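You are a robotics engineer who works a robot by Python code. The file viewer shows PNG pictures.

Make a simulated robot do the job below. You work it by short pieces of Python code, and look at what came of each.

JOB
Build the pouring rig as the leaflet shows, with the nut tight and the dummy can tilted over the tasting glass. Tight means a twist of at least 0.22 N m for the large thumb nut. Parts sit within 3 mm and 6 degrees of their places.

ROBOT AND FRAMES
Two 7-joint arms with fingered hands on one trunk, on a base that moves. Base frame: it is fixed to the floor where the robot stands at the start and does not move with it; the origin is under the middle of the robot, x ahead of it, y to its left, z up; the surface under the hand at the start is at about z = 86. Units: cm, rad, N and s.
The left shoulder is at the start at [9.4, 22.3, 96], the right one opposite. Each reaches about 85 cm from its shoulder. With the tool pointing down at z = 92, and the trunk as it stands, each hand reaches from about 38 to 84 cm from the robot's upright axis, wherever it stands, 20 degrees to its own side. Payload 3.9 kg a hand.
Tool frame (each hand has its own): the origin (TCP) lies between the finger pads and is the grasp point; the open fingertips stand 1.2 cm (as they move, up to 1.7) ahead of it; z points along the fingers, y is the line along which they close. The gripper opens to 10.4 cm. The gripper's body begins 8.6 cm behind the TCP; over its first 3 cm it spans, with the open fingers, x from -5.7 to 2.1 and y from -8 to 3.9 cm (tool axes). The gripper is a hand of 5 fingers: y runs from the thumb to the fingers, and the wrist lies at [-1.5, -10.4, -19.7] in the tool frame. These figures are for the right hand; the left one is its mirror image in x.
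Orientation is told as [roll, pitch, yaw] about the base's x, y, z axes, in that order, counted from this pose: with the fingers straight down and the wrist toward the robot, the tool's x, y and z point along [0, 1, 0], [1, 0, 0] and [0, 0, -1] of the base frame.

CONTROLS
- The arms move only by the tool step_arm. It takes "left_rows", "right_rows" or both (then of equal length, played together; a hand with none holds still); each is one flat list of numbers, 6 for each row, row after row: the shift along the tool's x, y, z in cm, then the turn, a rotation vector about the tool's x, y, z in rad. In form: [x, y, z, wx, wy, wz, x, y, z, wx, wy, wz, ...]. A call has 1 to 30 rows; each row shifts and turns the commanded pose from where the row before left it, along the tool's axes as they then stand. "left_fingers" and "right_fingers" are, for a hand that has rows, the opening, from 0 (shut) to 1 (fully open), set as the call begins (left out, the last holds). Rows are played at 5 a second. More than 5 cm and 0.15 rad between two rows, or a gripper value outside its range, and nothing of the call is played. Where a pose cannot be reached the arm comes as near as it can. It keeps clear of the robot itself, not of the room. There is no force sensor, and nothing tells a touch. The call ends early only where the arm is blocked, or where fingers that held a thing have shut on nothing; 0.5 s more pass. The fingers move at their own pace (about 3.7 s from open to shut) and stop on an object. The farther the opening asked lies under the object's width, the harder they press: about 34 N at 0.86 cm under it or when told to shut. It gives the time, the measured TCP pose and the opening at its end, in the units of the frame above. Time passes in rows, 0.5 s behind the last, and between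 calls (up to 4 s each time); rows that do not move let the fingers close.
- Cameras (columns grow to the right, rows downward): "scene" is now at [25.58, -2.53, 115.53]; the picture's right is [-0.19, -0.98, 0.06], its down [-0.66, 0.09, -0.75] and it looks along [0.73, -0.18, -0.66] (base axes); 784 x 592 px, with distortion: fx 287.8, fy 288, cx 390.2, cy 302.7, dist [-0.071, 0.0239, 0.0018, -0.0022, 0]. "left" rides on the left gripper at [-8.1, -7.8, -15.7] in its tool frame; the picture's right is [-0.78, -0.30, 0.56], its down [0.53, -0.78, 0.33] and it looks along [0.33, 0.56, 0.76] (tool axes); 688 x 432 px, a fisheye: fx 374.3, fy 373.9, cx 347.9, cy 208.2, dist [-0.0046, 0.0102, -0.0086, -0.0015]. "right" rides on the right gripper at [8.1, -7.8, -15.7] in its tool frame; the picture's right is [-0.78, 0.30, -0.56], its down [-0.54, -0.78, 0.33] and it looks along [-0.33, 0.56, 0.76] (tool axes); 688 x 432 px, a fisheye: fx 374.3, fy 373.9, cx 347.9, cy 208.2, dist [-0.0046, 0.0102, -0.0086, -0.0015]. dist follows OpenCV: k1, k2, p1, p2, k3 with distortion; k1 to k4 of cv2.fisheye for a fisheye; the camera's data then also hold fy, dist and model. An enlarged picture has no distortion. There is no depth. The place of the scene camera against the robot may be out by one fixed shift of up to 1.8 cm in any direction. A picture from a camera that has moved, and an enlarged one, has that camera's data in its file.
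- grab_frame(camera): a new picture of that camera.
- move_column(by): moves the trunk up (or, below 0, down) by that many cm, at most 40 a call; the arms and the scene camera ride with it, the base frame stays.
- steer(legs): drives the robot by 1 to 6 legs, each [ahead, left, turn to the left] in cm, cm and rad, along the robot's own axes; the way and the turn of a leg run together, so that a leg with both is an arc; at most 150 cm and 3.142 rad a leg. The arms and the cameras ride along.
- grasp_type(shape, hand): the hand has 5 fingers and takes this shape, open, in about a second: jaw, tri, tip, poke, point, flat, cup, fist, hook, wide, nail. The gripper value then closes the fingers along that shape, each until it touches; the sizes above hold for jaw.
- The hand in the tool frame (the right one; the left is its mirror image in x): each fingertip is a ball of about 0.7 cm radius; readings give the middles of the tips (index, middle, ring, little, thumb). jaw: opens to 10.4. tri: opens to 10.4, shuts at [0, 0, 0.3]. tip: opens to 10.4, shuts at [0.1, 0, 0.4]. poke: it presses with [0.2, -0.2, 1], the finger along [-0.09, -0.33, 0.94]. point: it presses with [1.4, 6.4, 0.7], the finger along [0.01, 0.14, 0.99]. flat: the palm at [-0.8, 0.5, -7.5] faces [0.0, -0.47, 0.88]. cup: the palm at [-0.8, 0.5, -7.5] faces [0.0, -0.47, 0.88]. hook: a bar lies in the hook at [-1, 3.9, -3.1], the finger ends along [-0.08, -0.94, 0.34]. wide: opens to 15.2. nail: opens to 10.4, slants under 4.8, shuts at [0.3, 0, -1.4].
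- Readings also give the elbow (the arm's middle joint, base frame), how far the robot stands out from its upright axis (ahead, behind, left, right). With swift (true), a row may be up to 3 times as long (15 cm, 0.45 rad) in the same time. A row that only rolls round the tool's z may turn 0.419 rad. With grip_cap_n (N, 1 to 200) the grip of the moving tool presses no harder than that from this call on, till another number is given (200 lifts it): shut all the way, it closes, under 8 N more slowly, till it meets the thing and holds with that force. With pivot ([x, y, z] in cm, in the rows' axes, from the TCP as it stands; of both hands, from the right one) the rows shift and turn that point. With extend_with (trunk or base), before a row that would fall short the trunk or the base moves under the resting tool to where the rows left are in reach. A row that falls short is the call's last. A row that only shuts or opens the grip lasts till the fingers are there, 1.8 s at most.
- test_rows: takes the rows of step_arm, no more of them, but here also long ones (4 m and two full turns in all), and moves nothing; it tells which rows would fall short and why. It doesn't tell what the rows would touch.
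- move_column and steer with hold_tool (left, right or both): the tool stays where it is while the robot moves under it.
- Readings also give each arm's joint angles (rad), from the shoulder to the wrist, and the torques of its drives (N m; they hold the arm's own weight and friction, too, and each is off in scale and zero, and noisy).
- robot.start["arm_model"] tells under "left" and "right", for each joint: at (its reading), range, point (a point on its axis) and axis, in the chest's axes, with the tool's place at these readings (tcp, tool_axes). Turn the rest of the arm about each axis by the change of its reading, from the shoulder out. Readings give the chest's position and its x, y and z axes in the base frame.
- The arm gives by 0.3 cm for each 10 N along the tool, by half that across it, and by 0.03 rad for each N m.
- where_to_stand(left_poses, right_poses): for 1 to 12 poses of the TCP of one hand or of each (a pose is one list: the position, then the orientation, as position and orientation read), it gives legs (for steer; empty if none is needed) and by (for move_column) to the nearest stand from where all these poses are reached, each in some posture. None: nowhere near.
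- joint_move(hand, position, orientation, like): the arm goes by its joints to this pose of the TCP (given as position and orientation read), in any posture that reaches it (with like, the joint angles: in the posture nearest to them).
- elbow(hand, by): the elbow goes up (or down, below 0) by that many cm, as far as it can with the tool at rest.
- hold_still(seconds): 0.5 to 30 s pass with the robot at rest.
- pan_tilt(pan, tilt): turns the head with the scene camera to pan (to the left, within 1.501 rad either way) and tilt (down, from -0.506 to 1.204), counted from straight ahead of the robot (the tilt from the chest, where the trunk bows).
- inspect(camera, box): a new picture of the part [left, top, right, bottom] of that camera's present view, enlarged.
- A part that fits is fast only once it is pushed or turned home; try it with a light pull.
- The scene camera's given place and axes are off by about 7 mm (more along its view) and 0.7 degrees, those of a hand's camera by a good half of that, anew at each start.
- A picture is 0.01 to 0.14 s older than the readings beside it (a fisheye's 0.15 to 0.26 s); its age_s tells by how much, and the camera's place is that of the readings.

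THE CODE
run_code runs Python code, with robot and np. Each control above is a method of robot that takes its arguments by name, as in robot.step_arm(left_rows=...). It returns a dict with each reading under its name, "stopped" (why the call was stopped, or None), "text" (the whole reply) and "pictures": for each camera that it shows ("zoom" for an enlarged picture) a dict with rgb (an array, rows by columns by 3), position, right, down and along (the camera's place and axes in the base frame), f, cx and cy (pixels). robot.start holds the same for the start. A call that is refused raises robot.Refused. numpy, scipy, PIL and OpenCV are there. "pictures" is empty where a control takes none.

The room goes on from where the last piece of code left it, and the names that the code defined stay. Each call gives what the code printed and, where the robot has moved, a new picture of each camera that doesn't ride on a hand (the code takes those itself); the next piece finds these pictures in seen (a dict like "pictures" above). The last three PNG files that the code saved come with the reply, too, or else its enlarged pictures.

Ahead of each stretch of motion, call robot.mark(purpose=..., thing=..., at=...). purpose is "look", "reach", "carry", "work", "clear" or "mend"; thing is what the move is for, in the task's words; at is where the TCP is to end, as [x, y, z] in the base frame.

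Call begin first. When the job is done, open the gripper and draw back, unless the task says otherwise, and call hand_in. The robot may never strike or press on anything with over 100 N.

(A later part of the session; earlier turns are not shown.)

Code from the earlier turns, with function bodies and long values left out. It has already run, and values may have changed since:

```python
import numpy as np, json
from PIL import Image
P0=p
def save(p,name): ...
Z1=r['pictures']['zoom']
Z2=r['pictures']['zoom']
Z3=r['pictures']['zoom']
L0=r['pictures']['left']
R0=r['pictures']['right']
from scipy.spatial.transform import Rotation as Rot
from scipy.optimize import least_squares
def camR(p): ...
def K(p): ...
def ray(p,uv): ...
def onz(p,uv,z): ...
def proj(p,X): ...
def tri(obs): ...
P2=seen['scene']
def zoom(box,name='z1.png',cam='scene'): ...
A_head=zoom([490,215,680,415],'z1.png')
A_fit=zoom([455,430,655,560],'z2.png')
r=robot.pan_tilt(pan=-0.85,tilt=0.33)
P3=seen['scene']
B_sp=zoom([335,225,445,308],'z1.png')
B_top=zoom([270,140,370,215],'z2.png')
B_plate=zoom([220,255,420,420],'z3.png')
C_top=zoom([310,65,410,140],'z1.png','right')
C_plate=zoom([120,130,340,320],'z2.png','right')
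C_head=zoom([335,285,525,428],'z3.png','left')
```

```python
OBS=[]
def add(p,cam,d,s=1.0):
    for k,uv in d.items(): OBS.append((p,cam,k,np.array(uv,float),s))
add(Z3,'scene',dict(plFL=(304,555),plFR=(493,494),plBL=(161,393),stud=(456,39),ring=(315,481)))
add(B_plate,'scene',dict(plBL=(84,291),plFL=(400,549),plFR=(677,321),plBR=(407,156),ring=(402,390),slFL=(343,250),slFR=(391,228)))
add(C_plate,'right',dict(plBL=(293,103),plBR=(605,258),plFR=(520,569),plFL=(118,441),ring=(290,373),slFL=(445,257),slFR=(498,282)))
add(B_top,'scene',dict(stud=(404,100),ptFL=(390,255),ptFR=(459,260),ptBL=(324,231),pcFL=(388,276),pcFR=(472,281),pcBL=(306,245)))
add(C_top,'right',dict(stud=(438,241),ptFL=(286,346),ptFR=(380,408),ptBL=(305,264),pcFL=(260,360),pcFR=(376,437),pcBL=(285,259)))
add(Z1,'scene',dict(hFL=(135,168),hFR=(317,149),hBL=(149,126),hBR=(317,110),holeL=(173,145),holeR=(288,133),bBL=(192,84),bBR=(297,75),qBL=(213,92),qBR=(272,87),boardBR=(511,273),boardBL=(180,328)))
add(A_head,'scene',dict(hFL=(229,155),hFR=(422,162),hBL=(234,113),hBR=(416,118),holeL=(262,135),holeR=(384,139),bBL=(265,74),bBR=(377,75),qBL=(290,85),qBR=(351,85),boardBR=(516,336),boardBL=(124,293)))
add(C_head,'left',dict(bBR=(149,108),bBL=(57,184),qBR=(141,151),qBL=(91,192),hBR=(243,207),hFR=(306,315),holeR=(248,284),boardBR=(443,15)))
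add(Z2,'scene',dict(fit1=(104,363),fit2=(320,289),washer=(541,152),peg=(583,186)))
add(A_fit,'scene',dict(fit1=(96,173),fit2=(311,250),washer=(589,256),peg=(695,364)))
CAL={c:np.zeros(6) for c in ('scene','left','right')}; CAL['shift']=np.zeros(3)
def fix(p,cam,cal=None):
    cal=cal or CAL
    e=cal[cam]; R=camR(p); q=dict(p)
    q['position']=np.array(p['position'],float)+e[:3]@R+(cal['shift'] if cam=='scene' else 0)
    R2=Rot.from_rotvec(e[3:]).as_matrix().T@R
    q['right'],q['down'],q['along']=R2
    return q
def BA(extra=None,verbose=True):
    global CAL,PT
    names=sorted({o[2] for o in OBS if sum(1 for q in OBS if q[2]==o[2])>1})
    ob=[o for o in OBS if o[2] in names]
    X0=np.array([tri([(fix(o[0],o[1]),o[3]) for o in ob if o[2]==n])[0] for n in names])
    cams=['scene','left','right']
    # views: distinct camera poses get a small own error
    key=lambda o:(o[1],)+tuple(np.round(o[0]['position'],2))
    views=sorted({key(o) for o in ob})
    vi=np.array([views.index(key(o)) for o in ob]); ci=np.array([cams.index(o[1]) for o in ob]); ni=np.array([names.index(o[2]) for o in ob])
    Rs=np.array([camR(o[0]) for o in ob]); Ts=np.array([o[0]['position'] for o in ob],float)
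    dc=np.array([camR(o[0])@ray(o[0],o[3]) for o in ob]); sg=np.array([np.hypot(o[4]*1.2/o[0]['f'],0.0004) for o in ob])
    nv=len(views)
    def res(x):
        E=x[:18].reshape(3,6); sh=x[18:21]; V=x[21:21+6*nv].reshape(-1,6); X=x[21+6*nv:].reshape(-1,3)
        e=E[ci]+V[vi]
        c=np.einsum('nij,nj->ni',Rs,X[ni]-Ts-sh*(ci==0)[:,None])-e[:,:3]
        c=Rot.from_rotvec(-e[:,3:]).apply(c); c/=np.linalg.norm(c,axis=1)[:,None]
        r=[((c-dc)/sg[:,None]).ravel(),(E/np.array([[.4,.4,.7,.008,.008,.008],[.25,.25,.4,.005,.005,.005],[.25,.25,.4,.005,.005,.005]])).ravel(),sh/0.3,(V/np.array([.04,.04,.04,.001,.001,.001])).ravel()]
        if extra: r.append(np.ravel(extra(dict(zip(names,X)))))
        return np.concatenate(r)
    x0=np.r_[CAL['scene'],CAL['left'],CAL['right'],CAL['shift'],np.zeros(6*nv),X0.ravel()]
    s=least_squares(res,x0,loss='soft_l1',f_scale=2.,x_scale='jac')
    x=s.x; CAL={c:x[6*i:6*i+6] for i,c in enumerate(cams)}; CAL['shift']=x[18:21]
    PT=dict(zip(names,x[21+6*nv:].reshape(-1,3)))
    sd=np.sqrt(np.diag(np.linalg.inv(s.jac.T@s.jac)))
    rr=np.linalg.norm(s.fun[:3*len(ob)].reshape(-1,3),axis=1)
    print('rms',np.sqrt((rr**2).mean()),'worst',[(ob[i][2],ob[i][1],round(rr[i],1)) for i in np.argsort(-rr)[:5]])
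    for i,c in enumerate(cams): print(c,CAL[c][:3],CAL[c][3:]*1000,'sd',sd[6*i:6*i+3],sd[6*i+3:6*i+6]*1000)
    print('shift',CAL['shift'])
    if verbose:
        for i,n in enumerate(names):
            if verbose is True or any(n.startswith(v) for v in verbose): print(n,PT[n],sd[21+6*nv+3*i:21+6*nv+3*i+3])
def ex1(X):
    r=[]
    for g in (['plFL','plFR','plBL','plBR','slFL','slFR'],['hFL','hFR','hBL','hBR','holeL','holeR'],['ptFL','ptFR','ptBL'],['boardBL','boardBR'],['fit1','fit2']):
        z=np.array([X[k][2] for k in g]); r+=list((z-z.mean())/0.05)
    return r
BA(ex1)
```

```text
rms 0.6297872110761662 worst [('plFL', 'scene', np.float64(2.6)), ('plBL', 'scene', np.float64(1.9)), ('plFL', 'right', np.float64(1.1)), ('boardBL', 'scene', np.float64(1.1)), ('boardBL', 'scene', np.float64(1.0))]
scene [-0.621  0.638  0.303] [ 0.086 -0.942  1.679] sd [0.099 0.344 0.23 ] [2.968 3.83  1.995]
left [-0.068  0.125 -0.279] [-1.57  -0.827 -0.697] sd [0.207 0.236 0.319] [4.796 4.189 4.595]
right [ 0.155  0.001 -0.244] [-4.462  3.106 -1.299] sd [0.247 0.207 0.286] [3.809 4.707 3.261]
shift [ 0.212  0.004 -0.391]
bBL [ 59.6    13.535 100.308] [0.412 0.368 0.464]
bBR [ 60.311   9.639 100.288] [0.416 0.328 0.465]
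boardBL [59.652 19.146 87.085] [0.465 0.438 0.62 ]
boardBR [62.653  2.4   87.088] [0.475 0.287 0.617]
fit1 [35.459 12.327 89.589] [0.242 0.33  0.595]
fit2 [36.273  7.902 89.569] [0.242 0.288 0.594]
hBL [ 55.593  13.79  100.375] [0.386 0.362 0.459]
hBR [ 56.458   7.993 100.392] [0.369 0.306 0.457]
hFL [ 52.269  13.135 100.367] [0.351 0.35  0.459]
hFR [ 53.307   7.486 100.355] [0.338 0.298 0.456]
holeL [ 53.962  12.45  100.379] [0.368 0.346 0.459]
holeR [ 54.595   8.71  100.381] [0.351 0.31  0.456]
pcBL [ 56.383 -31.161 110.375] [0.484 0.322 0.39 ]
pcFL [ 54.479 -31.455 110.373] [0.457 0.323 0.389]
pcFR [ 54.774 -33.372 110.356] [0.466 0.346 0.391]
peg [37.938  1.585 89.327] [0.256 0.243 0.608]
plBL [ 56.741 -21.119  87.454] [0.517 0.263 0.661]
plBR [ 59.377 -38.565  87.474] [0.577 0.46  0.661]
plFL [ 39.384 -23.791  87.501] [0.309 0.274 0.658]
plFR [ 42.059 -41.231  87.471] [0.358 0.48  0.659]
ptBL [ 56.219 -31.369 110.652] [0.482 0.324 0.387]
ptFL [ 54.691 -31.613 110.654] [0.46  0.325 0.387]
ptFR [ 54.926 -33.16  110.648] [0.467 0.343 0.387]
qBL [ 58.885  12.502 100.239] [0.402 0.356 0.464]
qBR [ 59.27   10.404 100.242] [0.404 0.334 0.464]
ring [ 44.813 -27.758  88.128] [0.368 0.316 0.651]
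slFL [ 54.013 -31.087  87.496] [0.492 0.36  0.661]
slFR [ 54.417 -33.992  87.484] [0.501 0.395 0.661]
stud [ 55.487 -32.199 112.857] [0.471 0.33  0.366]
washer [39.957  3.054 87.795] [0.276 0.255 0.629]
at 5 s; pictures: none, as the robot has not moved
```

```python
q=fix(B_sp,'scene')
for n,uv in dict(bl=(134,291),br=(209,297),b2=(387,339),gl=(486,490)).items(): print(n,onz(q,uv,86.2))
for z in (90.7,91,91.2):
    c=onz(q,[(136,144),(214,150),(231,184),(148,177)],z); print(z,c.mean(0),np.linalg.norm(c-np.roll(c,1,0),axis=1),np.degrees(np.arctan2(*(c-np.roll(c,1,0))[:,1::-1].T)), c[2])
q=fix(Z3,'scene')
c=onz(q,[(498,299),(509,291),(546,304),(535,313)],91); print(c.mean(0),np.linalg.norm(c-np.roll(c,1,0),axis=1),np.degrees(np.arctan2(*(c-np.roll(c,1,0))[:,1::-1].T)))
q=fix(P3,'scene')
print('foot',onz(q,(430,492),0),onz(fix(P0,'scene'),(588,520),0))
print('edge',onz(q,[(221,590),(330,465),(476,303)],86.2), onz(fix(P2,'scene'),[(119,385),(300,495),(466,590)],86.2))
print('ice leaflet bottom',onz(q,[(148,366),(357,279)],86.2))
print('ice top',tri([(q,(323,141)),(fix(P0,'scene'),(590,94)),(fix(R0,'right'),(498,78))]),tri([(q,(10,90)),(fix(P0,'scene'),(370,78)),(fix(L0,'left'),(443,11))]))
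print('base',onz(fix(R0,'right'),[(87,370),(60,315),(10,290)],25))
print('hood',onz(q,[(437,268),(463,277)],86.2))
q=fix(P2,'scene');print('leaflet',onz(q,[(473,350),(290,342)],86.2),tri([(q,(471,131)),(fix(P0,'scene'),(8,55))]))
im=np.hstack([P3['rgb'],P0['rgb']]).astype(float); Image.fromarray((255*(im/255)**0.45).astype(np.uint8)).save('z1.png')
im=R0['rgb'].astype(float); Image.fromarray((255*(im/255)**0.45).astype(np.uint8)).save('z2.png')
```

```text
bl [ 70.297 -56.125  86.2  ]
br [ 68.906 -58.52   86.2  ]
b2 [ 63.771 -62.672  86.2  ]
gl [ 54.566 -57.561  86.2  ]
90.7 [ 70.692 -57.79   90.7  ] [2.981 2.933 3.081 2.996] [ -33.049 -115.64   148.335   62.297] [ 68.716 -58.306  90.7  ]
91 [ 70.136 -57.218  91.   ] [2.946 2.899 3.045 2.961] [ -33.049 -115.64   148.335   62.297] [ 68.182 -57.727  91.   ]
91.2 [ 69.765 -56.836  91.2  ] [2.923 2.876 3.021 2.938] [ -33.049 -115.64   148.335   62.297] [ 67.827 -57.341  91.2  ]
[ 62.134 -63.28   91.   ] [3.356 3.423 3.385 3.578] [  25.312  -64.163 -152.068  115.408]
foot [ 30.815 -80.555  -0.   ] [ 31.646 -79.873   0.   ]
edge [[ 31.636  -9.594  86.2  ]
 [ 33.963 -21.22   86.2  ]
 [ 42.864 -72.086  86.2  ]] [[17.934 70.567 86.2  ]
 [25.135 26.961 86.2  ]
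 [27.837 10.238 86.2  ]]
ice leaflet bottom [[ 57.779 -11.258  86.2  ]
 [ 64.397 -52.033  86.2  ]]
ice top (array([ 78.957, -49.475, 112.314]), [array([0.2, 0.7]), array([ 0.3, -0.4]), array([ 0. , -0.7])]) (array([ 72.946,  -8.792, 112.233]), [array([ 1.7, -0.4]), array([0.4, 0.2]), array([-1.5,  1.5])])
base [[ 17.769 -20.664  25.   ]
 [ 26.697  -7.623  25.   ]
 [ 24.024   8.295  25.   ]]
hood [[ 60.038 -79.617  86.2  ]
 [ 52.799 -82.849  86.2  ]]
leaflet [[51.471 19.824 86.2  ]
 [40.333 48.513 86.2  ]] (array([ 65.417,  24.92 , 112.316]), [array([ 0.1, -0.6]), array([0.6, 1.2])])
at 5 s; pictures: z1.png, z2.png
```

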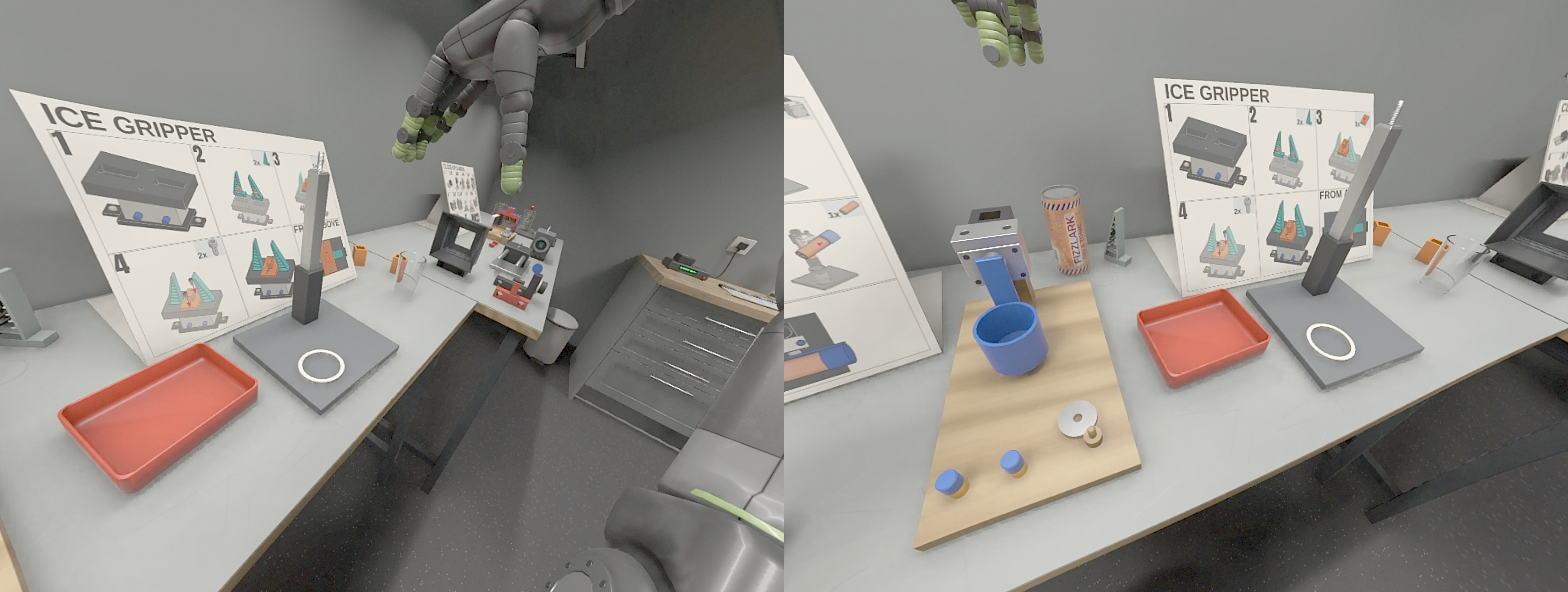

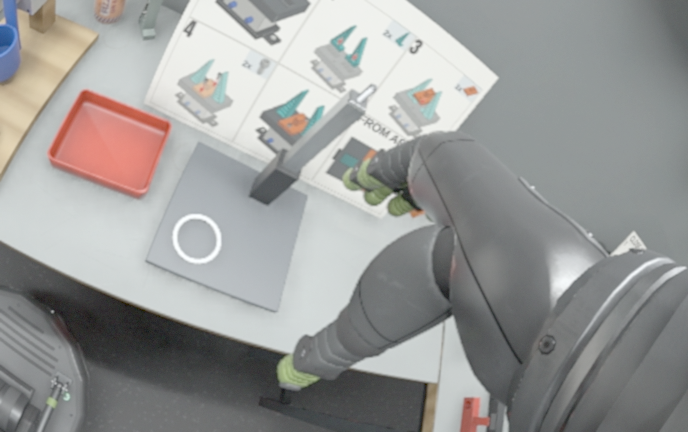

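```python
robot.mark(purpose='reach',thing='spacers',at=[37.5,-33.7,135.8])
S=robot.move_column(by=20)
print(S['text'])
```

```text
t: 8.3
left_position: [57.21, 4.58, 134.58]
left_orientation: [0.0, -0.001, 0.0]
left_grip_width: 10.35
left_shape: jaw
left_fingertips: [[-0.68, 5.75, 0.4], [1.08, 5.92, 0.34], [2.84, 6.08, 0.02], [4.35, 5.74, -1.85], [0.06, -5.92, 0.26]]
left_joint angles: [2.325, 0.108, -1.688, 0.798, -1.438, 1.545, -2.457]
left_joint torques: [14.94, 1.06, 2.95, -2.46, -0.52, -0.44, 0.23]
left_elbow: [26.8, 23.94, 139.88]
right_position: [37.52, -33.81, 135.75]
right_orientation: [-0.002, 0.003, 0.001]
right_grip_width: 10.37
right_shape: jaw
right_fingertips: [[0.49, 5.77, 0.33], [-1.14, 5.85, 0.38], [-2.8, 5.95, -0.06], [-4.35, 5.65, -1.91], [0.02, -5.86, 0.29]]
right_joint angles: [0.079, 2.307, 0.593, 1.607, -0.981, 1.428, -2.724]
right_joint torques: [6.49, 8.29, 3.57, -2.82, -0.23, -0.46, 0.12]
right_elbow: [2.7, -45.69, 141.4]
trunk travel left (down, up): [-29.9, 9.2]
robot x, y, heading: [0.03, -0.24, -0.001]
stands out: [64.9, 36.8, 30.8, 53.9]
chest position: [-1.96, -0.22, 118.37]
chest axes: [[0.9994, 0.0001, -0.0332], [0.0, 1.0, 0.0016], [0.0332, -0.0016, 0.9994]]
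head pan, tilt: [-0.848, 0.332]
at 8 s; pictures: scene
```

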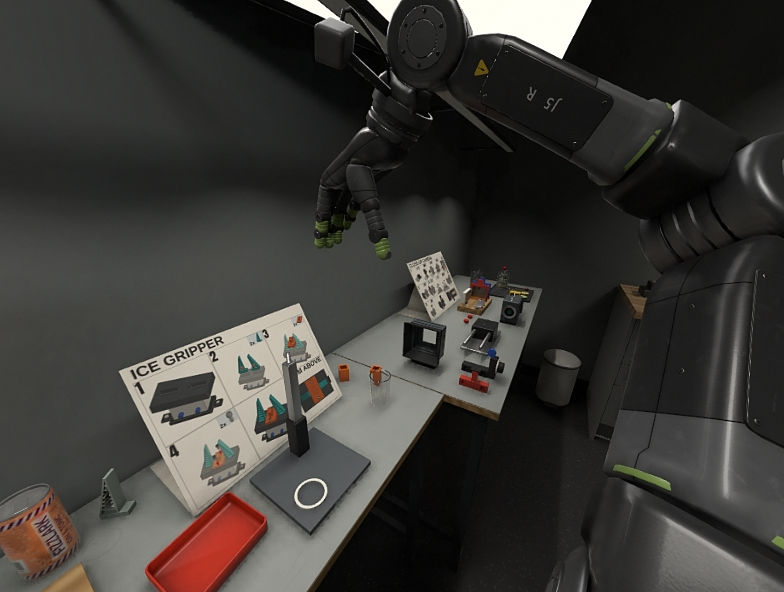

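```python
P4=seen['scene']
print({k:v for k,v in P4.items() if k!='rgb'})
D_sp=zoom([325,345,415,415],'z1.png')
D_plate=zoom([235,415,385,540],'z2.png')
D_top=zoom([250,335,330,395],'z3.png')
```

```text
{'position': array([  8.65,  -9.09, 142.69]), 'right': array([-0.75 , -0.661,  0.024]), 'down': array([-0.246,  0.245, -0.938]), 'along': array([ 0.614, -0.709, -0.347]), 'f': 287.8, 'cx': 390.2, 'cy': 302.7, 'fy': 288.0, 'dist': array([-0.071,  0.024,  0.002, -0.002,  0.   ]), 'model': 'radial', 'age_s': 0.03}
at 8 s; pictures: z1.png, z2.png, z3.png
```

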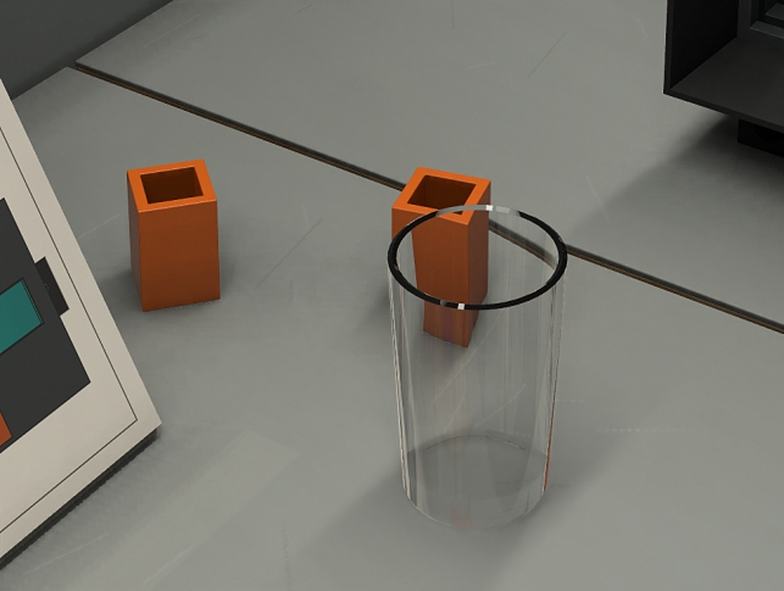

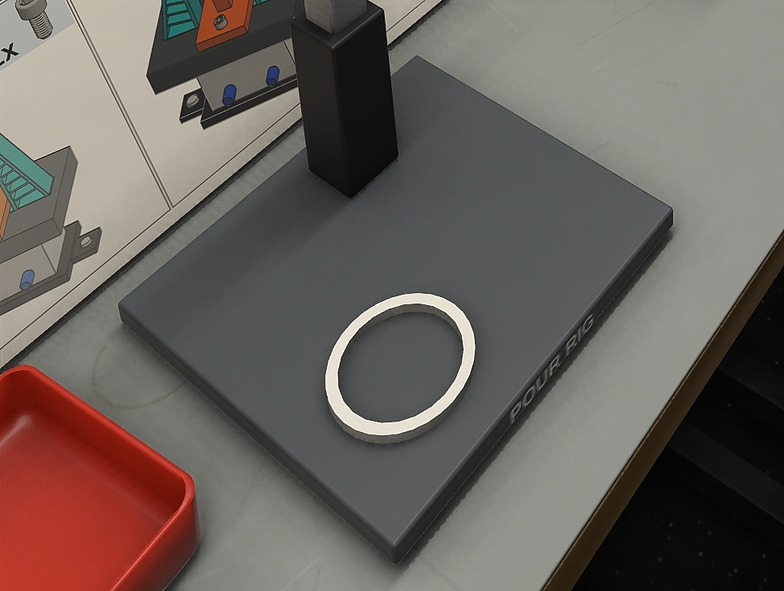

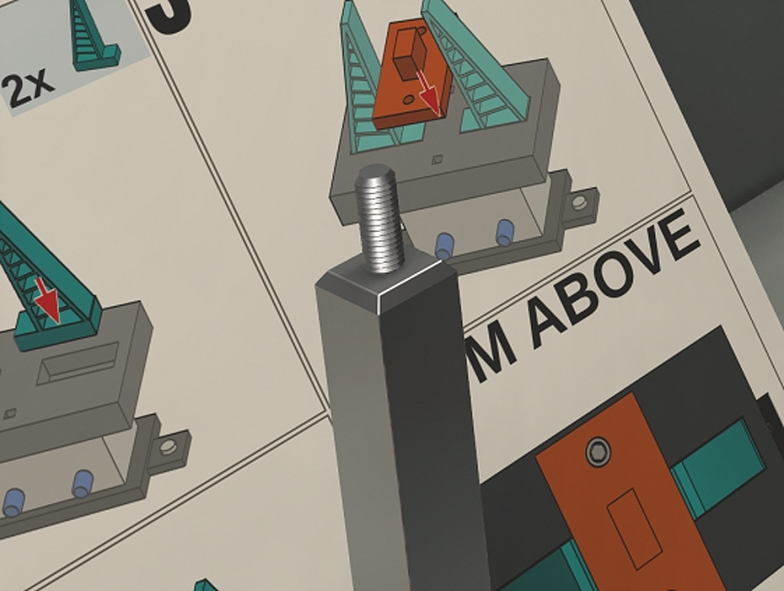

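```python
add(D_plate,'scene',dict(plBL=(118.5,305),plFL=(394,545),plFR=(673,208),plBR=(416,55.5),ring=(400.5,364.5),slFL=(350,197),slFR=(398,156)))
add(D_top,'scene',dict(stud=(375,171),ptFL=(379,295.5),ptFR=(442,261),ptBL=(328,270),pcFL=(380,315),pcFR=(457.5,271),pcBL=(315.5,285)))
add(D_sp,'scene',dict(s1a=(127,169),s1b=(205,159.5),s1c=(217,201),s1d=(135,211),s1D=(143,311),s1C=(220,299),s2a=(418,167),s2b=(491,179.5),s2d=(392,206.5),glTop=(477.5,257)))
add(B_sp,'scene',dict(s1a=(136,144),s1b=(214,150),s1c=(231,184),s1d=(148,177),s1C=(209,297),s2a=(437,206),s2d=(414,229),glTop=(556,230)))
add(Z3,'scene',dict(s2a=(509,291),s2d=(498,299),glTop=(579.5,304)),1.5)
BA(ex1)
for a,b in (('plFL','plFR'),('plFL','plBL'),('pcFL','pcFR'),('pcFL','pcBL'),('s1a','s1b'),('s1b','s1c'),('s1c','s1C'),('bBL','bBR'),('s2a','s2b'),('s2a','s2d')):
    d=PT[b]-PT[a]; print(a,b,np.linalg.norm(d).round(3),np.degrees(np.arctan2(d[1],d[0])).round(1))
AM=robot.start['arm_model']
T0=np.array([[0,1,0],[1,0,0],[0,0,-1.]])
def o2R(o): return Rot.from_euler('xyz',o).as_matrix()@T0
def R2o(R): return Rot.from_matrix(R@T0).as_euler('xyz')
def rv(v): return Rot.from_rotvec(v).as_matrix()
def pose(S,h): return np.array(S[h+'_position'],float),o2R(S[h+'_orientation'])
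def chest(S): return np.array(S['chest position'],float),np.array(S['chest axes'],float).T
def rod(a,t):
    x,y,z=a;c=np.cos(t);s=np.sin(t);C=1-c
    return np.array([[c+x*x*C,x*y*C-z*s,x*z*C+y*s],[y*x*C+z*s,c+y*y*C,y*z*C-x*s],[z*x*C-y*s,z*y*C+x*s,c+z*z*C]])
MM={h:{k:np.array(v,float) for k,v in AM[h].items()} for h in AM}
for h in MM: MM[h]['axis']/=np.linalg.norm(MM[h]['axis'],axis=1)[:,None]
def fk(h,q,ch):
    m=MM[h]; t,R=ch[0].copy(),ch[1].copy(); P=[];A=[]
    for i in range(7):
        P.append(t+R@m['point'][i]);A.append(R@m['axis'][i])
        Ri=rod(m['axis'][i],q[i]-m['at'][i]); t=t+R@(m['point'][i]-Ri@m['point'][i]); R=R@Ri
    return t+R@m['tcp'],R@m['tool_axes'].T,np.array(P),np.array(A)
def jac(h,q,ch):
    p,R,P,A=fk(h,q,ch); return p,R,P,np.vstack([np.cross(A,p-P).T,A.T])
def ik(h,p,R,q0,ch,it=60,mg=0.05):
    q=np.array(q0,float); lo,hi=MM[h]['range'].T; W=np.array([1,1,1,25,25,25.])
    for k in range(it):
        pp,RR,P,J=jac(h,q,ch); e=np.r_[p-pp,Rot.from_matrix(R@RR.T).as_rotvec()]*W
        if np.linalg.norm(e)<0.02: break
        J=J*W[:,None]; dq=J.T@np.linalg.solve(J@J.T+2*np.eye(6),e)
        lk=((q<=lo+mg+1e-6)&(dq<0))|((q>=hi-mg-1e-6)&(dq>0))
        if lk.any():
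            J[:,lk]=0; dq=J.T@np.linalg.solve(J@J.T+2*np.eye(6),e)
        q=np.clip(q+dq*min(1,0.3/(abs(dq).max()+1e-9)),lo+mg,hi-mg)
    return q,np.linalg.norm(e),P
for h in ('left','right'):
    p,R,P,A=fk(h,S[h+'_joint angles'],chest(S)); print(p,pose(S,h)[0],R2o(R),P[3],S[h+'_elbow'],P[5])
```

```text
rms 0.6157140821784902 worst [('plFL', 'scene', np.float64(2.6)), ('plBL', 'scene', np.float64(1.8)), ('plFL', 'right', np.float64(1.5)), ('s1b', 'scene', np.float64(1.2)), ('boardBL', 'scene', np.float64(1.1))]
scene [-0.602  0.512  0.308] [-0.578 -0.005  1.237] sd [0.092 0.27  0.168] [2.247 3.04  1.844]
left [-0.098  0.12  -0.197] [-1.362 -0.793 -0.33 ] sd [0.206 0.235 0.289] [4.736 4.026 4.571]
right [ 0.311  0.029 -0.279] [-4.142  3.595 -1.313] sd [0.229 0.197 0.275] [3.475 3.978 3.155]
shift [ 0.156  0.11  -0.57 ]
bBL [ 59.7    13.637 100.166] [0.378 0.291 0.373]
bBR [ 60.411   9.729 100.147] [0.38  0.26  0.372]
boardBL [59.729 19.237 86.924] [0.433 0.348 0.507]
boardBR [62.75   2.463 86.926] [0.437 0.234 0.504]
fit1 [35.495 12.417 89.45 ] [0.231 0.259 0.458]
fit2 [36.309  7.985 89.431] [0.231 0.229 0.458]
glTop [ 55.12  -58.157  94.902] [0.374 0.332 0.339]
hBL [ 55.673  13.888 100.239] [0.361 0.287 0.365]
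hBR [ 56.544   8.079 100.256] [0.341 0.243 0.364]
hFL [ 52.347  13.234 100.231] [0.33  0.278 0.365]
hFR [ 53.384   7.571 100.222] [0.316 0.237 0.362]
holeL [ 54.043  12.546 100.244] [0.345 0.274 0.365]
holeR [ 54.676   8.798 100.246] [0.326 0.246 0.363]
pcBL [ 56.707 -31.356 110.246] [0.272 0.216 0.286]
pcFL [ 54.778 -31.655 110.246] [0.265 0.214 0.285]
pcFR [ 55.083 -33.595 110.231] [0.272 0.217 0.286]
peg [37.974  1.657 89.195] [0.245 0.202 0.473]
plBL [ 57.036 -21.215  87.113] [0.316 0.223 0.348]
plBR [ 59.725 -38.827  87.133] [0.359 0.275 0.347]
plFL [ 39.528 -23.921  87.163] [0.251 0.221 0.346]
plFR [ 42.214 -41.541  87.129] [0.285 0.276 0.344]
ptBL [ 56.548 -31.571 110.531] [0.272 0.216 0.285]
ptFL [ 54.997 -31.812 110.529] [0.266 0.214 0.285]
ptFR [ 55.236 -33.377 110.523] [0.271 0.217 0.285]
qBL [ 58.982  12.6   100.098] [0.37  0.281 0.372]
qBR [ 59.367  10.497 100.102] [0.371 0.264 0.372]
ring [ 44.989 -27.915  87.786] [0.275 0.234 0.354]
s1C [ 69.478 -59.119  85.716] [0.501 0.392 0.417]
s1a [ 73.637 -58.222  90.085] [0.512 0.377 0.393]
s1b [ 71.855 -60.507  90.283] [0.51  0.395 0.396]
s1c [ 69.391 -59.031  90.205] [0.482 0.375 0.387]
s1d [ 71.22  -56.673  90.028] [0.492 0.369 0.39 ]
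s2a [ 65.557 -65.999  90.116] [0.473 0.405 0.385]
s2d [ 64.425 -63.461  90.056] [0.458 0.389 0.381]
slFL [ 54.304 -31.275  87.154] [0.318 0.246 0.347]
slFR [ 54.699 -34.224  87.142] [0.325 0.254 0.347]
stud [ 55.807 -32.414 112.762] [0.269 0.215 0.283]
washer [39.994  3.126 87.661] [0.261 0.208 0.493]
plFL plFR 17.823 -81.3
plFL plBL 17.716 8.8
pcFL pcFR 1.963 -81.1
pcFL pcBL 1.951 8.8
s1a s1b 2.904 -127.9
s1b s1c 2.873 149.1
s1c s1C 4.491 -45.5
bBL bBR 3.972 -79.7
Traceback (most recent call last):
  File "code14", line 9, in <module>
    d=PT[b]-PT[a]; print(a,b,np.linalg.norm(d).round(3),np.degrees(np.arctan2(d[1],d[0])).round(1))
      ~~^^^
KeyError: 's2b'
at 8 s; pictures: none, as the robot has not moved
```

```python
AM=robot.start['arm_model']
T0=np.array([[0,1,0],[1,0,0],[0,0,-1.]])
def o2R(o): return Rot.from_euler('xyz',o).as_matrix()@T0
def R2o(R): return Rot.from_matrix(R@T0).as_euler('xyz')
def rv(v): return Rot.from_rotvec(v).as_matrix()
def pose(S,h): return np.array(S[h+'_position'],float),o2R(S[h+'_orientation'])
def chest(S): return np.array(S['chest position'],float),np.array(S['chest axes'],float).T
def rod(a,t):
    x,y,z=a;c=np.cos(t);s=np.sin(t);C=1-c
    return np.array([[c+x*x*C,x*y*C-z*s,x*z*C+y*s],[y*x*C+z*s,c+y*y*C,y*z*C-x*s],[z*x*C-y*s,z*y*C+x*s,c+z*z*C]])
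MM={h:{k:np.array(v,float) for k,v in AM[h].items()} for h in AM}
for h in MM: MM[h]['axis']/=np.linalg.norm(MM[h]['axis'],axis=1)[:,None]
def fk(h,q,ch):
    m=MM[h]; t,R=ch[0].copy(),ch[1].copy(); P=[];A=[]
    for i in range(7):
        P.append(t+R@m['point'][i]);A.append(R@m['axis'][i])
        Ri=rod(m['axis'][i],q[i]-m['at'][i]); t=t+R@(m['point'][i]-Ri@m['point'][i]); R=R@Ri
    return t+R@m['tcp'],R@m['tool_axes'].T,np.array(P),np.array(A)
def jac(h,q,ch):
    p,R,P,A=fk(h,q,ch); return p,R,P,np.vstack([np.cross(A,p-P).T,A.T])
def ik(h,p,R,q0,ch,it=60,mg=0.05):
    q=np.array(q0,float); lo,hi=MM[h]['range'].T; W=np.array([1,1,1,25,25,25.])
    for k in range(it):
        pp,RR,P,J=jac(h,q,ch); e=np.r_[p-pp,Rot.from_matrix(R@RR.T).as_rotvec()]*W
        if np.linalg.norm(e)<0.02: break
        J=J*W[:,None]; dq=J.T@np.linalg.solve(J@J.T+2*np.eye(6),e)
        lk=((q<=lo+mg+1e-6)&(dq<0))|((q>=hi-mg-1e-6)&(dq>0))
        if lk.any():
            J[:,lk]=0; dq=J.T@np.linalg.solve(J@J.T+2*np.eye(6),e)
        q=np.clip(q+dq*min(1,0.3/(abs(dq).max()+1e-9)),lo+mg,hi-mg)
    return q,np.linalg.norm(e),P
for h in ('left','right'):
    p,R,P,A=fk(h,S[h+'_joint angles'],chest(S)); print(p,pose(S,h)[0],R2o(R),P[3],S[h+'_elbow'],P[5])
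d2r=np.pi/180
def G(h,yaw,tilt=0,pitch=0):
    # yaw of the closing line; tilt lifts the index side; pitch>0 points the fingers away from the wrist side
    s=1 if h=='right' else -1
    return rv([0,0,yaw*d2r])@T0@rv([0,s*tilt*d2r,0])@rv([-pitch*d2r,0,0])
print(G('right',0,30), G('left',0,30), G('right',0,0,30))
def camp(h,p,R): return p+R@np.array([8.1 if h=='right' else -8.1,-7.8,-15.7])
def wrp(h,p,R): return p+R@np.array([-1.5 if h=='right' else 1.5,-10.4,-19.7])
jobs=[('right','sp1',(71.5,-58.6,89),-33,30),('right','sp2a',(63.7,-65.3,89),24,30),('right','sp2b',(63.7,-65.3,89),-66,30),('right','post',(55.9,-32.5,118),9,30),('right','postlow',(55.9,-32.5,99),9,30),('right','glass',(55,-58,93),0,0),('right','ring',(45,-28,94),30,0),
('left','head',(54.4,10.7,98.5),-80,0),('left','headpost',(52.3,-33,117),-81,0),('left','washer',(40,3,88),-30,0),('left','nut',(34.5,24.5,87),0,0),('left','can',(67,5,96),-10,0),('left','n-90',(55.9,-32.5,113),-90,0),('left','n-180',(55.9,-32.5,113),-180,0),('left','n60',(55.9,-32.5,113),60,0)]
for bx,by,bh in [(10,-25,0),(12,-30,0),(12,-30,-0.15),(14,-33,0)]:
    print(bx,by,bh,end=': ')
    for h,n,p,y,t in jobs:
        sh=np.array([bx,by,0])+rv([0,0,bh])@np.array([1.85,22.3 if h=='left' else -22.3,118.2])
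        print(n,np.linalg.norm(wrp(h,np.array(p),G(h,y,t))-sh).round(0),end=' ')
    print()
print(np.linalg.norm(P[3]-P[1]),np.linalg.norm(P[5]-P[3]))
E_hood=zoom([385,300,475,380],'z1.png')
r=robot.grab_frame(camera='right'); R1=r['pictures']['right']
im=R1['rgb'].astype(float); Image.fromarray((255*(im/255)**0.6).astype(np.uint8)).save('z2.png')
r=robot.grab_frame(camera='left'); L1=r['pictures']['left']; save(L1,'z3.png')
```

```text
[ 57.024   4.63  134.543] [ 57.21   4.58 134.58] [-0.002 -0.    -0.001] [ 26.586  23.759 139.783] [26.8, 23.94, 139.88] [ 46.578   6.189 154.261]
[ 37.259 -33.755 135.711] [ 37.52 -33.81 135.75] [-0.001  0.002 -0.   ] [  2.395 -45.918 141.13 ] [2.7, -45.69, 141.4] [ 26.869 -35.234 155.469]
[[ 0.     1.     0.   ]
 [ 0.866  0.     0.5  ]
 [ 0.5    0.    -0.866]] [[ 0.     1.     0.   ]
 [ 0.866  0.    -0.5  ]
 [-0.5    0.    -0.866]] [[ 0.     0.866  0.5  ]
 [ 1.     0.     0.   ]
 [ 0.     0.5   -0.866]]
10 -25 0: sp1 49.0 sp2a 58.0 sp2b 42.0 post 39.0 postlow 36.0 glass 35.0 ring 28.0 head 49.0 headpost 49.0 washer 26.0 nut 33.0 can 47.0 n-90 52.0 n-180 64.0 n60 55.0 
12 -30 0: sp1 46.0 sp2a 54.0 sp2b 39.0 post 38.0 postlow 34.0 glass 32.0 ring 29.0 head 50.0 headpost 45.0 washer 27.0 nut 37.0 can 46.0 n-90 48.0 n-180 60.0 n60 51.0 
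12 -30 -0.15: sp1 49.0 sp2a 57.0 sp2b 42.0 post 41.0 postlow 38.0 glass 35.0 ring 32.0 head 47.0 headpost 42.0 washer 25.0 nut 37.0 can 43.0 n-90 45.0 n-180 57.0 n60 48.0 
14 -33 0: sp1 43.0 sp2a 51.0 sp2b 36.0 post 37.0 postlow 33.0 glass 30.0 ring 30.0 head 50.0 headpost 42.0 washer 28.0 nut 39.0 can 45.0 n-90 45.0 n-180 57.0 n60 47.0 
32.81589069587321 30.309742020834125
at 8 s; pictures: z1.png, z2.png, z3.png
```

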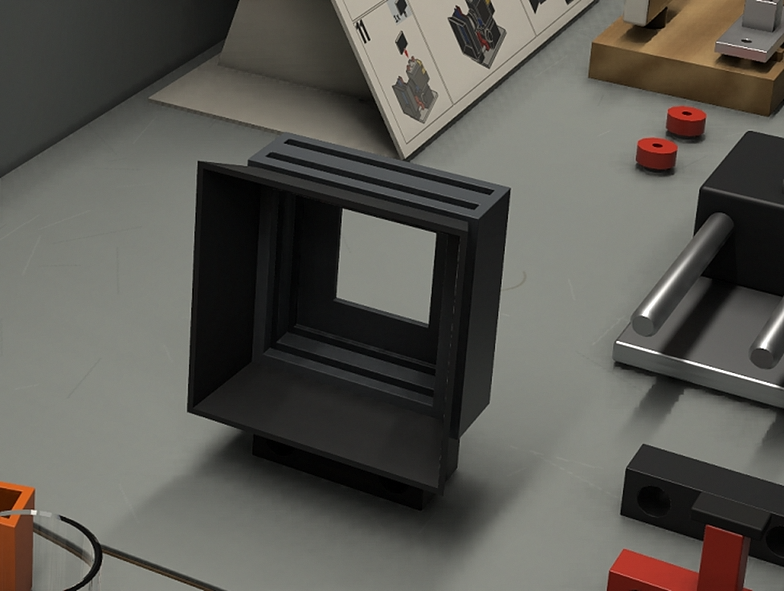

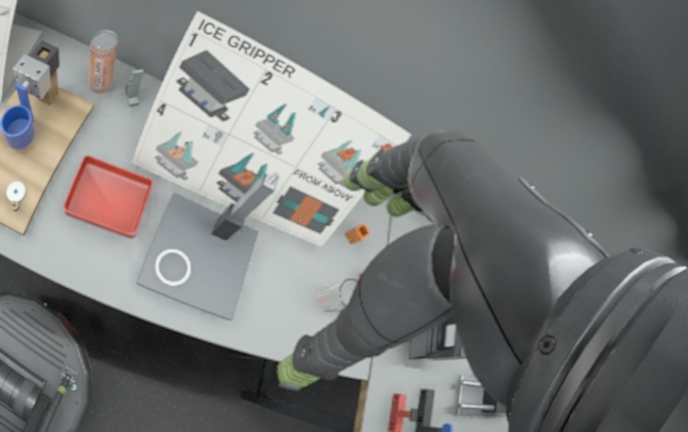

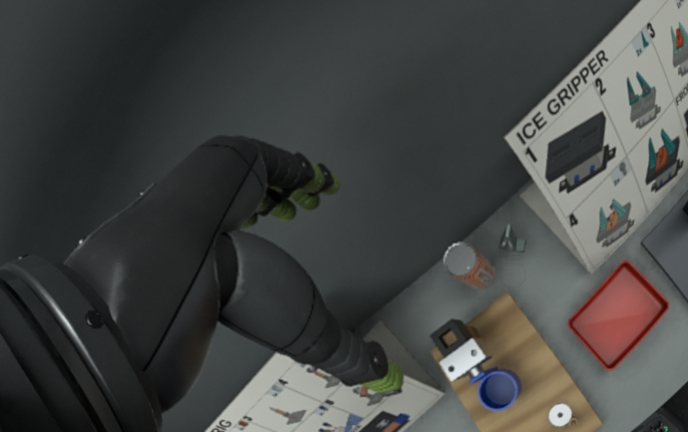

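```python
F_l=zoom([415,230,615,430],'z1.png','left')
F_r=zoom([130,160,300,330],'z2.png','right')
F_r2=zoom([305,210,395,320],'z3.png','right')
```

```text
at 8 s; pictures: z1.png, z2.png, z3.png
```

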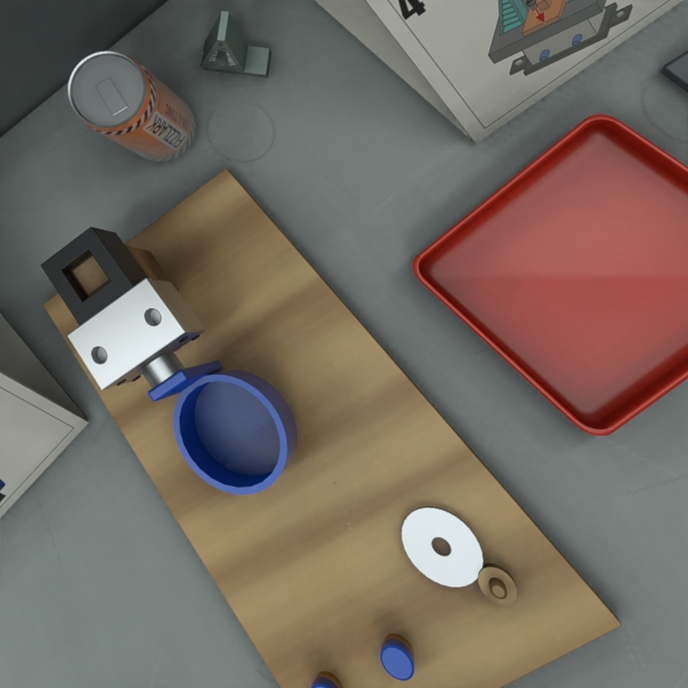

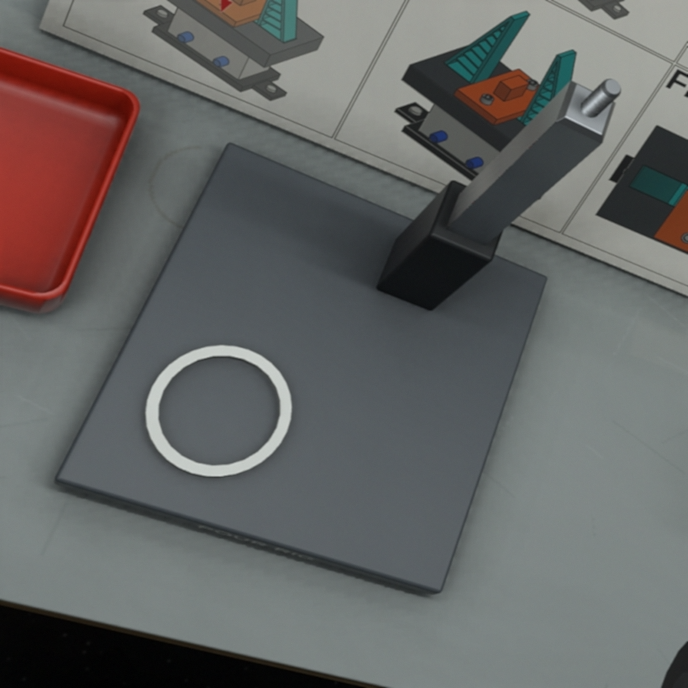

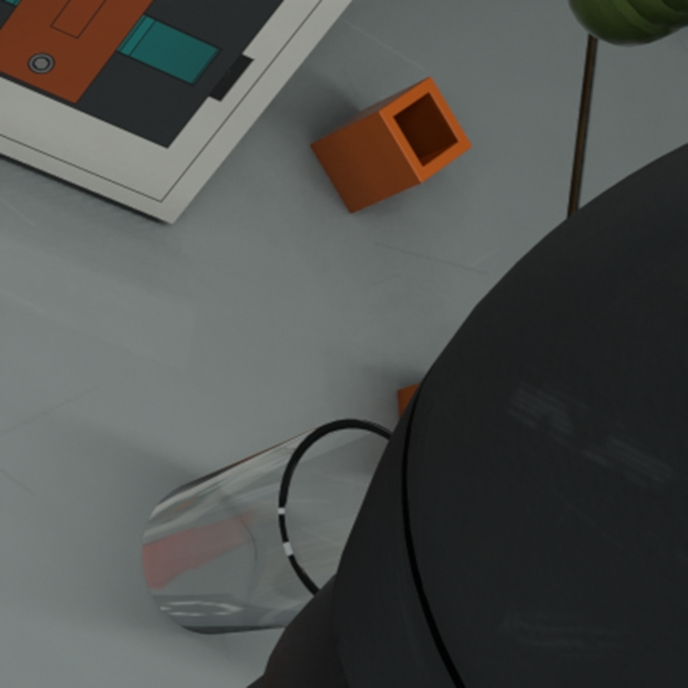

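```python
add(F_l,'left',dict(bBR=(92,227),bBL=(41,265),qBR=(88,251),qBL=(61,271),hBR=(146,279),hFR=(185,332),hFL=(102,390),hBL=(68,336),holeR=(152.5,316.5),holeL=(99,354),boardBR=(226.5,169),boardBL=(45,305),washer=(441.5,546.5),fit2=(397.5,660),peg=(499,590),plBL=(661,68)))
add(F_r,'right',dict(plBL=(229.5,143),plBR=(546,277),plFR=(441,591),plFL=(55,480),ring=(219,410.5),slFL=(377,287),slFR=(431,310),stud=(613,87.5),ptFL=(568,110),ptFR=(602,133)))
add(F_r2,'right',dict(s1a=(429,77),s1b=(472,146),s1c=(421,182),s1d=(380,113),s1D=(311,146),s1C=(351,213)))
robot.mark(purpose='reach',thing='spacers',at=[47.5,-60.8,135.8])
S=robot.steer(legs=[[10,-27,0]],hold_tool='left')
print(S['text'])
robot.mark(purpose='look',thing='spacers and post',at=S['right_position'])
S=robot.pan_tilt(pan=-0.35,tilt=0.75)
print(S['robot x, y, heading'],S['chest position'])
```

```text
t: 14.8
left_position: [57.08, 4.12, 134.57]
left_orientation: [-0.003, -0.002, -0.006]
left_grip_width: 10.35
left_shape: jaw
left_fingertips: [[-0.68, 5.75, 0.4], [1.08, 5.92, 0.34], [2.84, 6.08, 0.02], [4.35, 5.74, -1.85], [0.06, -5.92, 0.26]]
left_joint angles: [2.466, 0.869, -1.663, 1.377, -1.447, 1.669, -2.634]
left_joint torques: [10.52, -6.8, 4.48, -1.65, -0.45, -0.59, 0.22]
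left_elbow: [26.61, 18.55, 135.4]
right_position: [47.05, -61.16, 135.9]
right_orientation: [-0.002, 0.002, -0.003]
right_grip_width: 10.37
right_shape: jaw
right_fingertips: [[0.49, 5.77, 0.33], [-1.14, 5.85, 0.38], [-2.8, 5.95, -0.06], [-4.35, 5.65, -1.91], [0.02, -5.86, 0.29]]
right_joint angles: [0.08, 2.309, 0.595, 1.604, -0.979, 1.429, -2.724]
right_joint torques: [5.78, 8.23, 3.27, -2.75, -0.28, -0.49, 0.12]
right_elbow: [11.93, -72.76, 141.33]
trunk travel left (down, up): [-29.8, 9.3]
robot x, y, heading: [10.03, -27.24, -0.001]
stands out: [54.8, 36.9, 52.8, 53.6]
chest position: [7.93, -27.26, 118.47]
chest axes: [[0.9994, -0.0043, -0.0332], [0.0043, 1.0, 0.0], [0.0332, -0.0001, 0.9995]]
head pan, tilt: [-0.848, 0.332]
[10.03, -27.23, -0.001] [7.88, -27.26, 118.47]
at 16 s; pictures: scene
```

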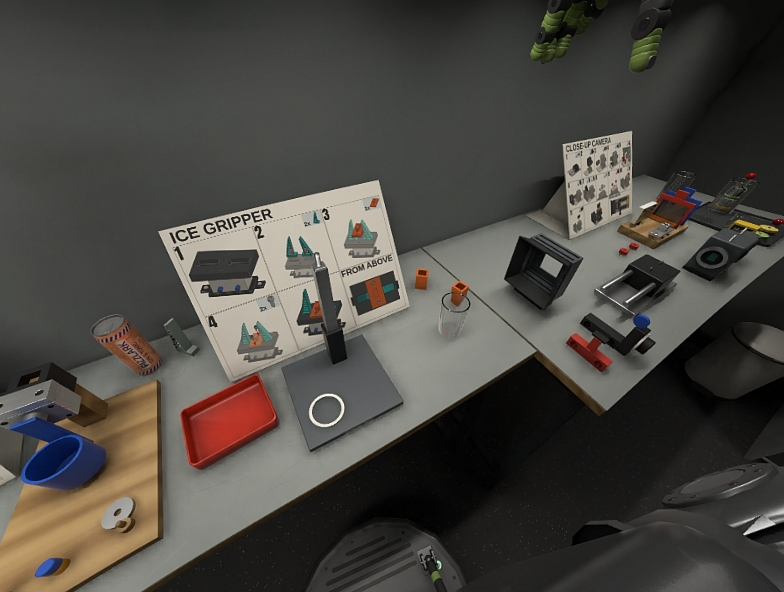

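```python
P5=seen['scene']
print(S['text'])
for h in ('left','right'):
    p,R,P,A=fk(h,S[h+'_joint angles'],chest(S)); print(p,pose(S,h)[0],R2o(R),P[3],S[h+'_elbow'],P[5])
print({k:v for k,v in P5.items() if k!='rgb'})
G_sp=zoom([395,258,495,345],'z1.png')
G_plate=zoom([265,320,420,460],'z2.png')
G_top=zoom([285,245,355,298],'z3.png')
```

```text
t: 16.1
left_position: [56.99, 4.13, 134.65]
left_orientation: [-0.003, -0.002, -0.006]
left_grip_width: 10.35
left_shape: jaw
left_fingertips: [[-0.68, 5.75, 0.4], [1.08, 5.92, 0.34], [2.84, 6.08, 0.02], [4.35, 5.74, -1.85], [0.06, -5.92, 0.26]]
left_joint angles: [2.466, 0.869, -1.663, 1.377, -1.447, 1.669, -2.634]
left_joint torques: [10.27, -7.13, 4.56, -1.57, -0.5, -0.62, 0.23]
left_elbow: [26.61, 18.55, 135.4]
right_position: [47.02, -61.01, 135.87]
right_orientation: [-0.002, 0.001, -0.003]
right_grip_width: 10.37
right_shape: jaw
right_fingertips: [[0.49, 5.77, 0.33], [-1.14, 5.85, 0.38], [-2.8, 5.95, -0.06], [-4.35, 5.65, -1.91], [0.02, -5.86, 0.29]]
right_joint angles: [0.08, 2.309, 0.595, 1.604, -0.979, 1.429, -2.724]
right_joint torques: [5.77, 7.8, 3.35, -2.68, -0.27, -0.5, 0.13]
right_elbow: [11.93, -72.76, 141.33]
trunk travel left (down, up): [-29.8, 9.3]
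robot x, y, heading: [10.03, -27.23, -0.001]
stands out: [54.7, 36.9, 52.8, 53.6]
chest position: [7.88, -27.26, 118.47]
chest axes: [[0.9995, -0.0043, -0.0327], [0.0044, 1.0, 0.0001], [0.0327, -0.0002, 0.9995]]
head pan, tilt: [-0.351, 0.75]
[ 56.951   4.304 134.77 ] [ 56.99   4.13 134.65] [-0.002 -0.002 -0.005] [ 26.757  18.847 135.439] [26.61, 18.55, 135.4] [ 46.467   5.904 154.467]
[ 46.912 -60.878 136.058] [ 47.02 -61.01 135.87] [-0.001 -0.    -0.005] [ 11.996 -72.894 141.353] [11.93, -72.76, 141.33] [ 36.457 -62.302 155.787]
{'position': array([ 19.97, -30.9 , 137.9 ]), 'right': array([-0.348, -0.938,  0.011]), 'down': array([-0.663,  0.237, -0.71 ]), 'along': array([ 0.663, -0.254, -0.704]), 'f': 287.8, 'cx': 390.2, 'cy': 302.7, 'fy': 288.0, 'dist': array([-0.071,  0.024,  0.002, -0.002,  0.   ]), 'model': 'radial', 'age_s': 0.029}
at 16 s; pictures: z1.png, z2.png, z3.png
```

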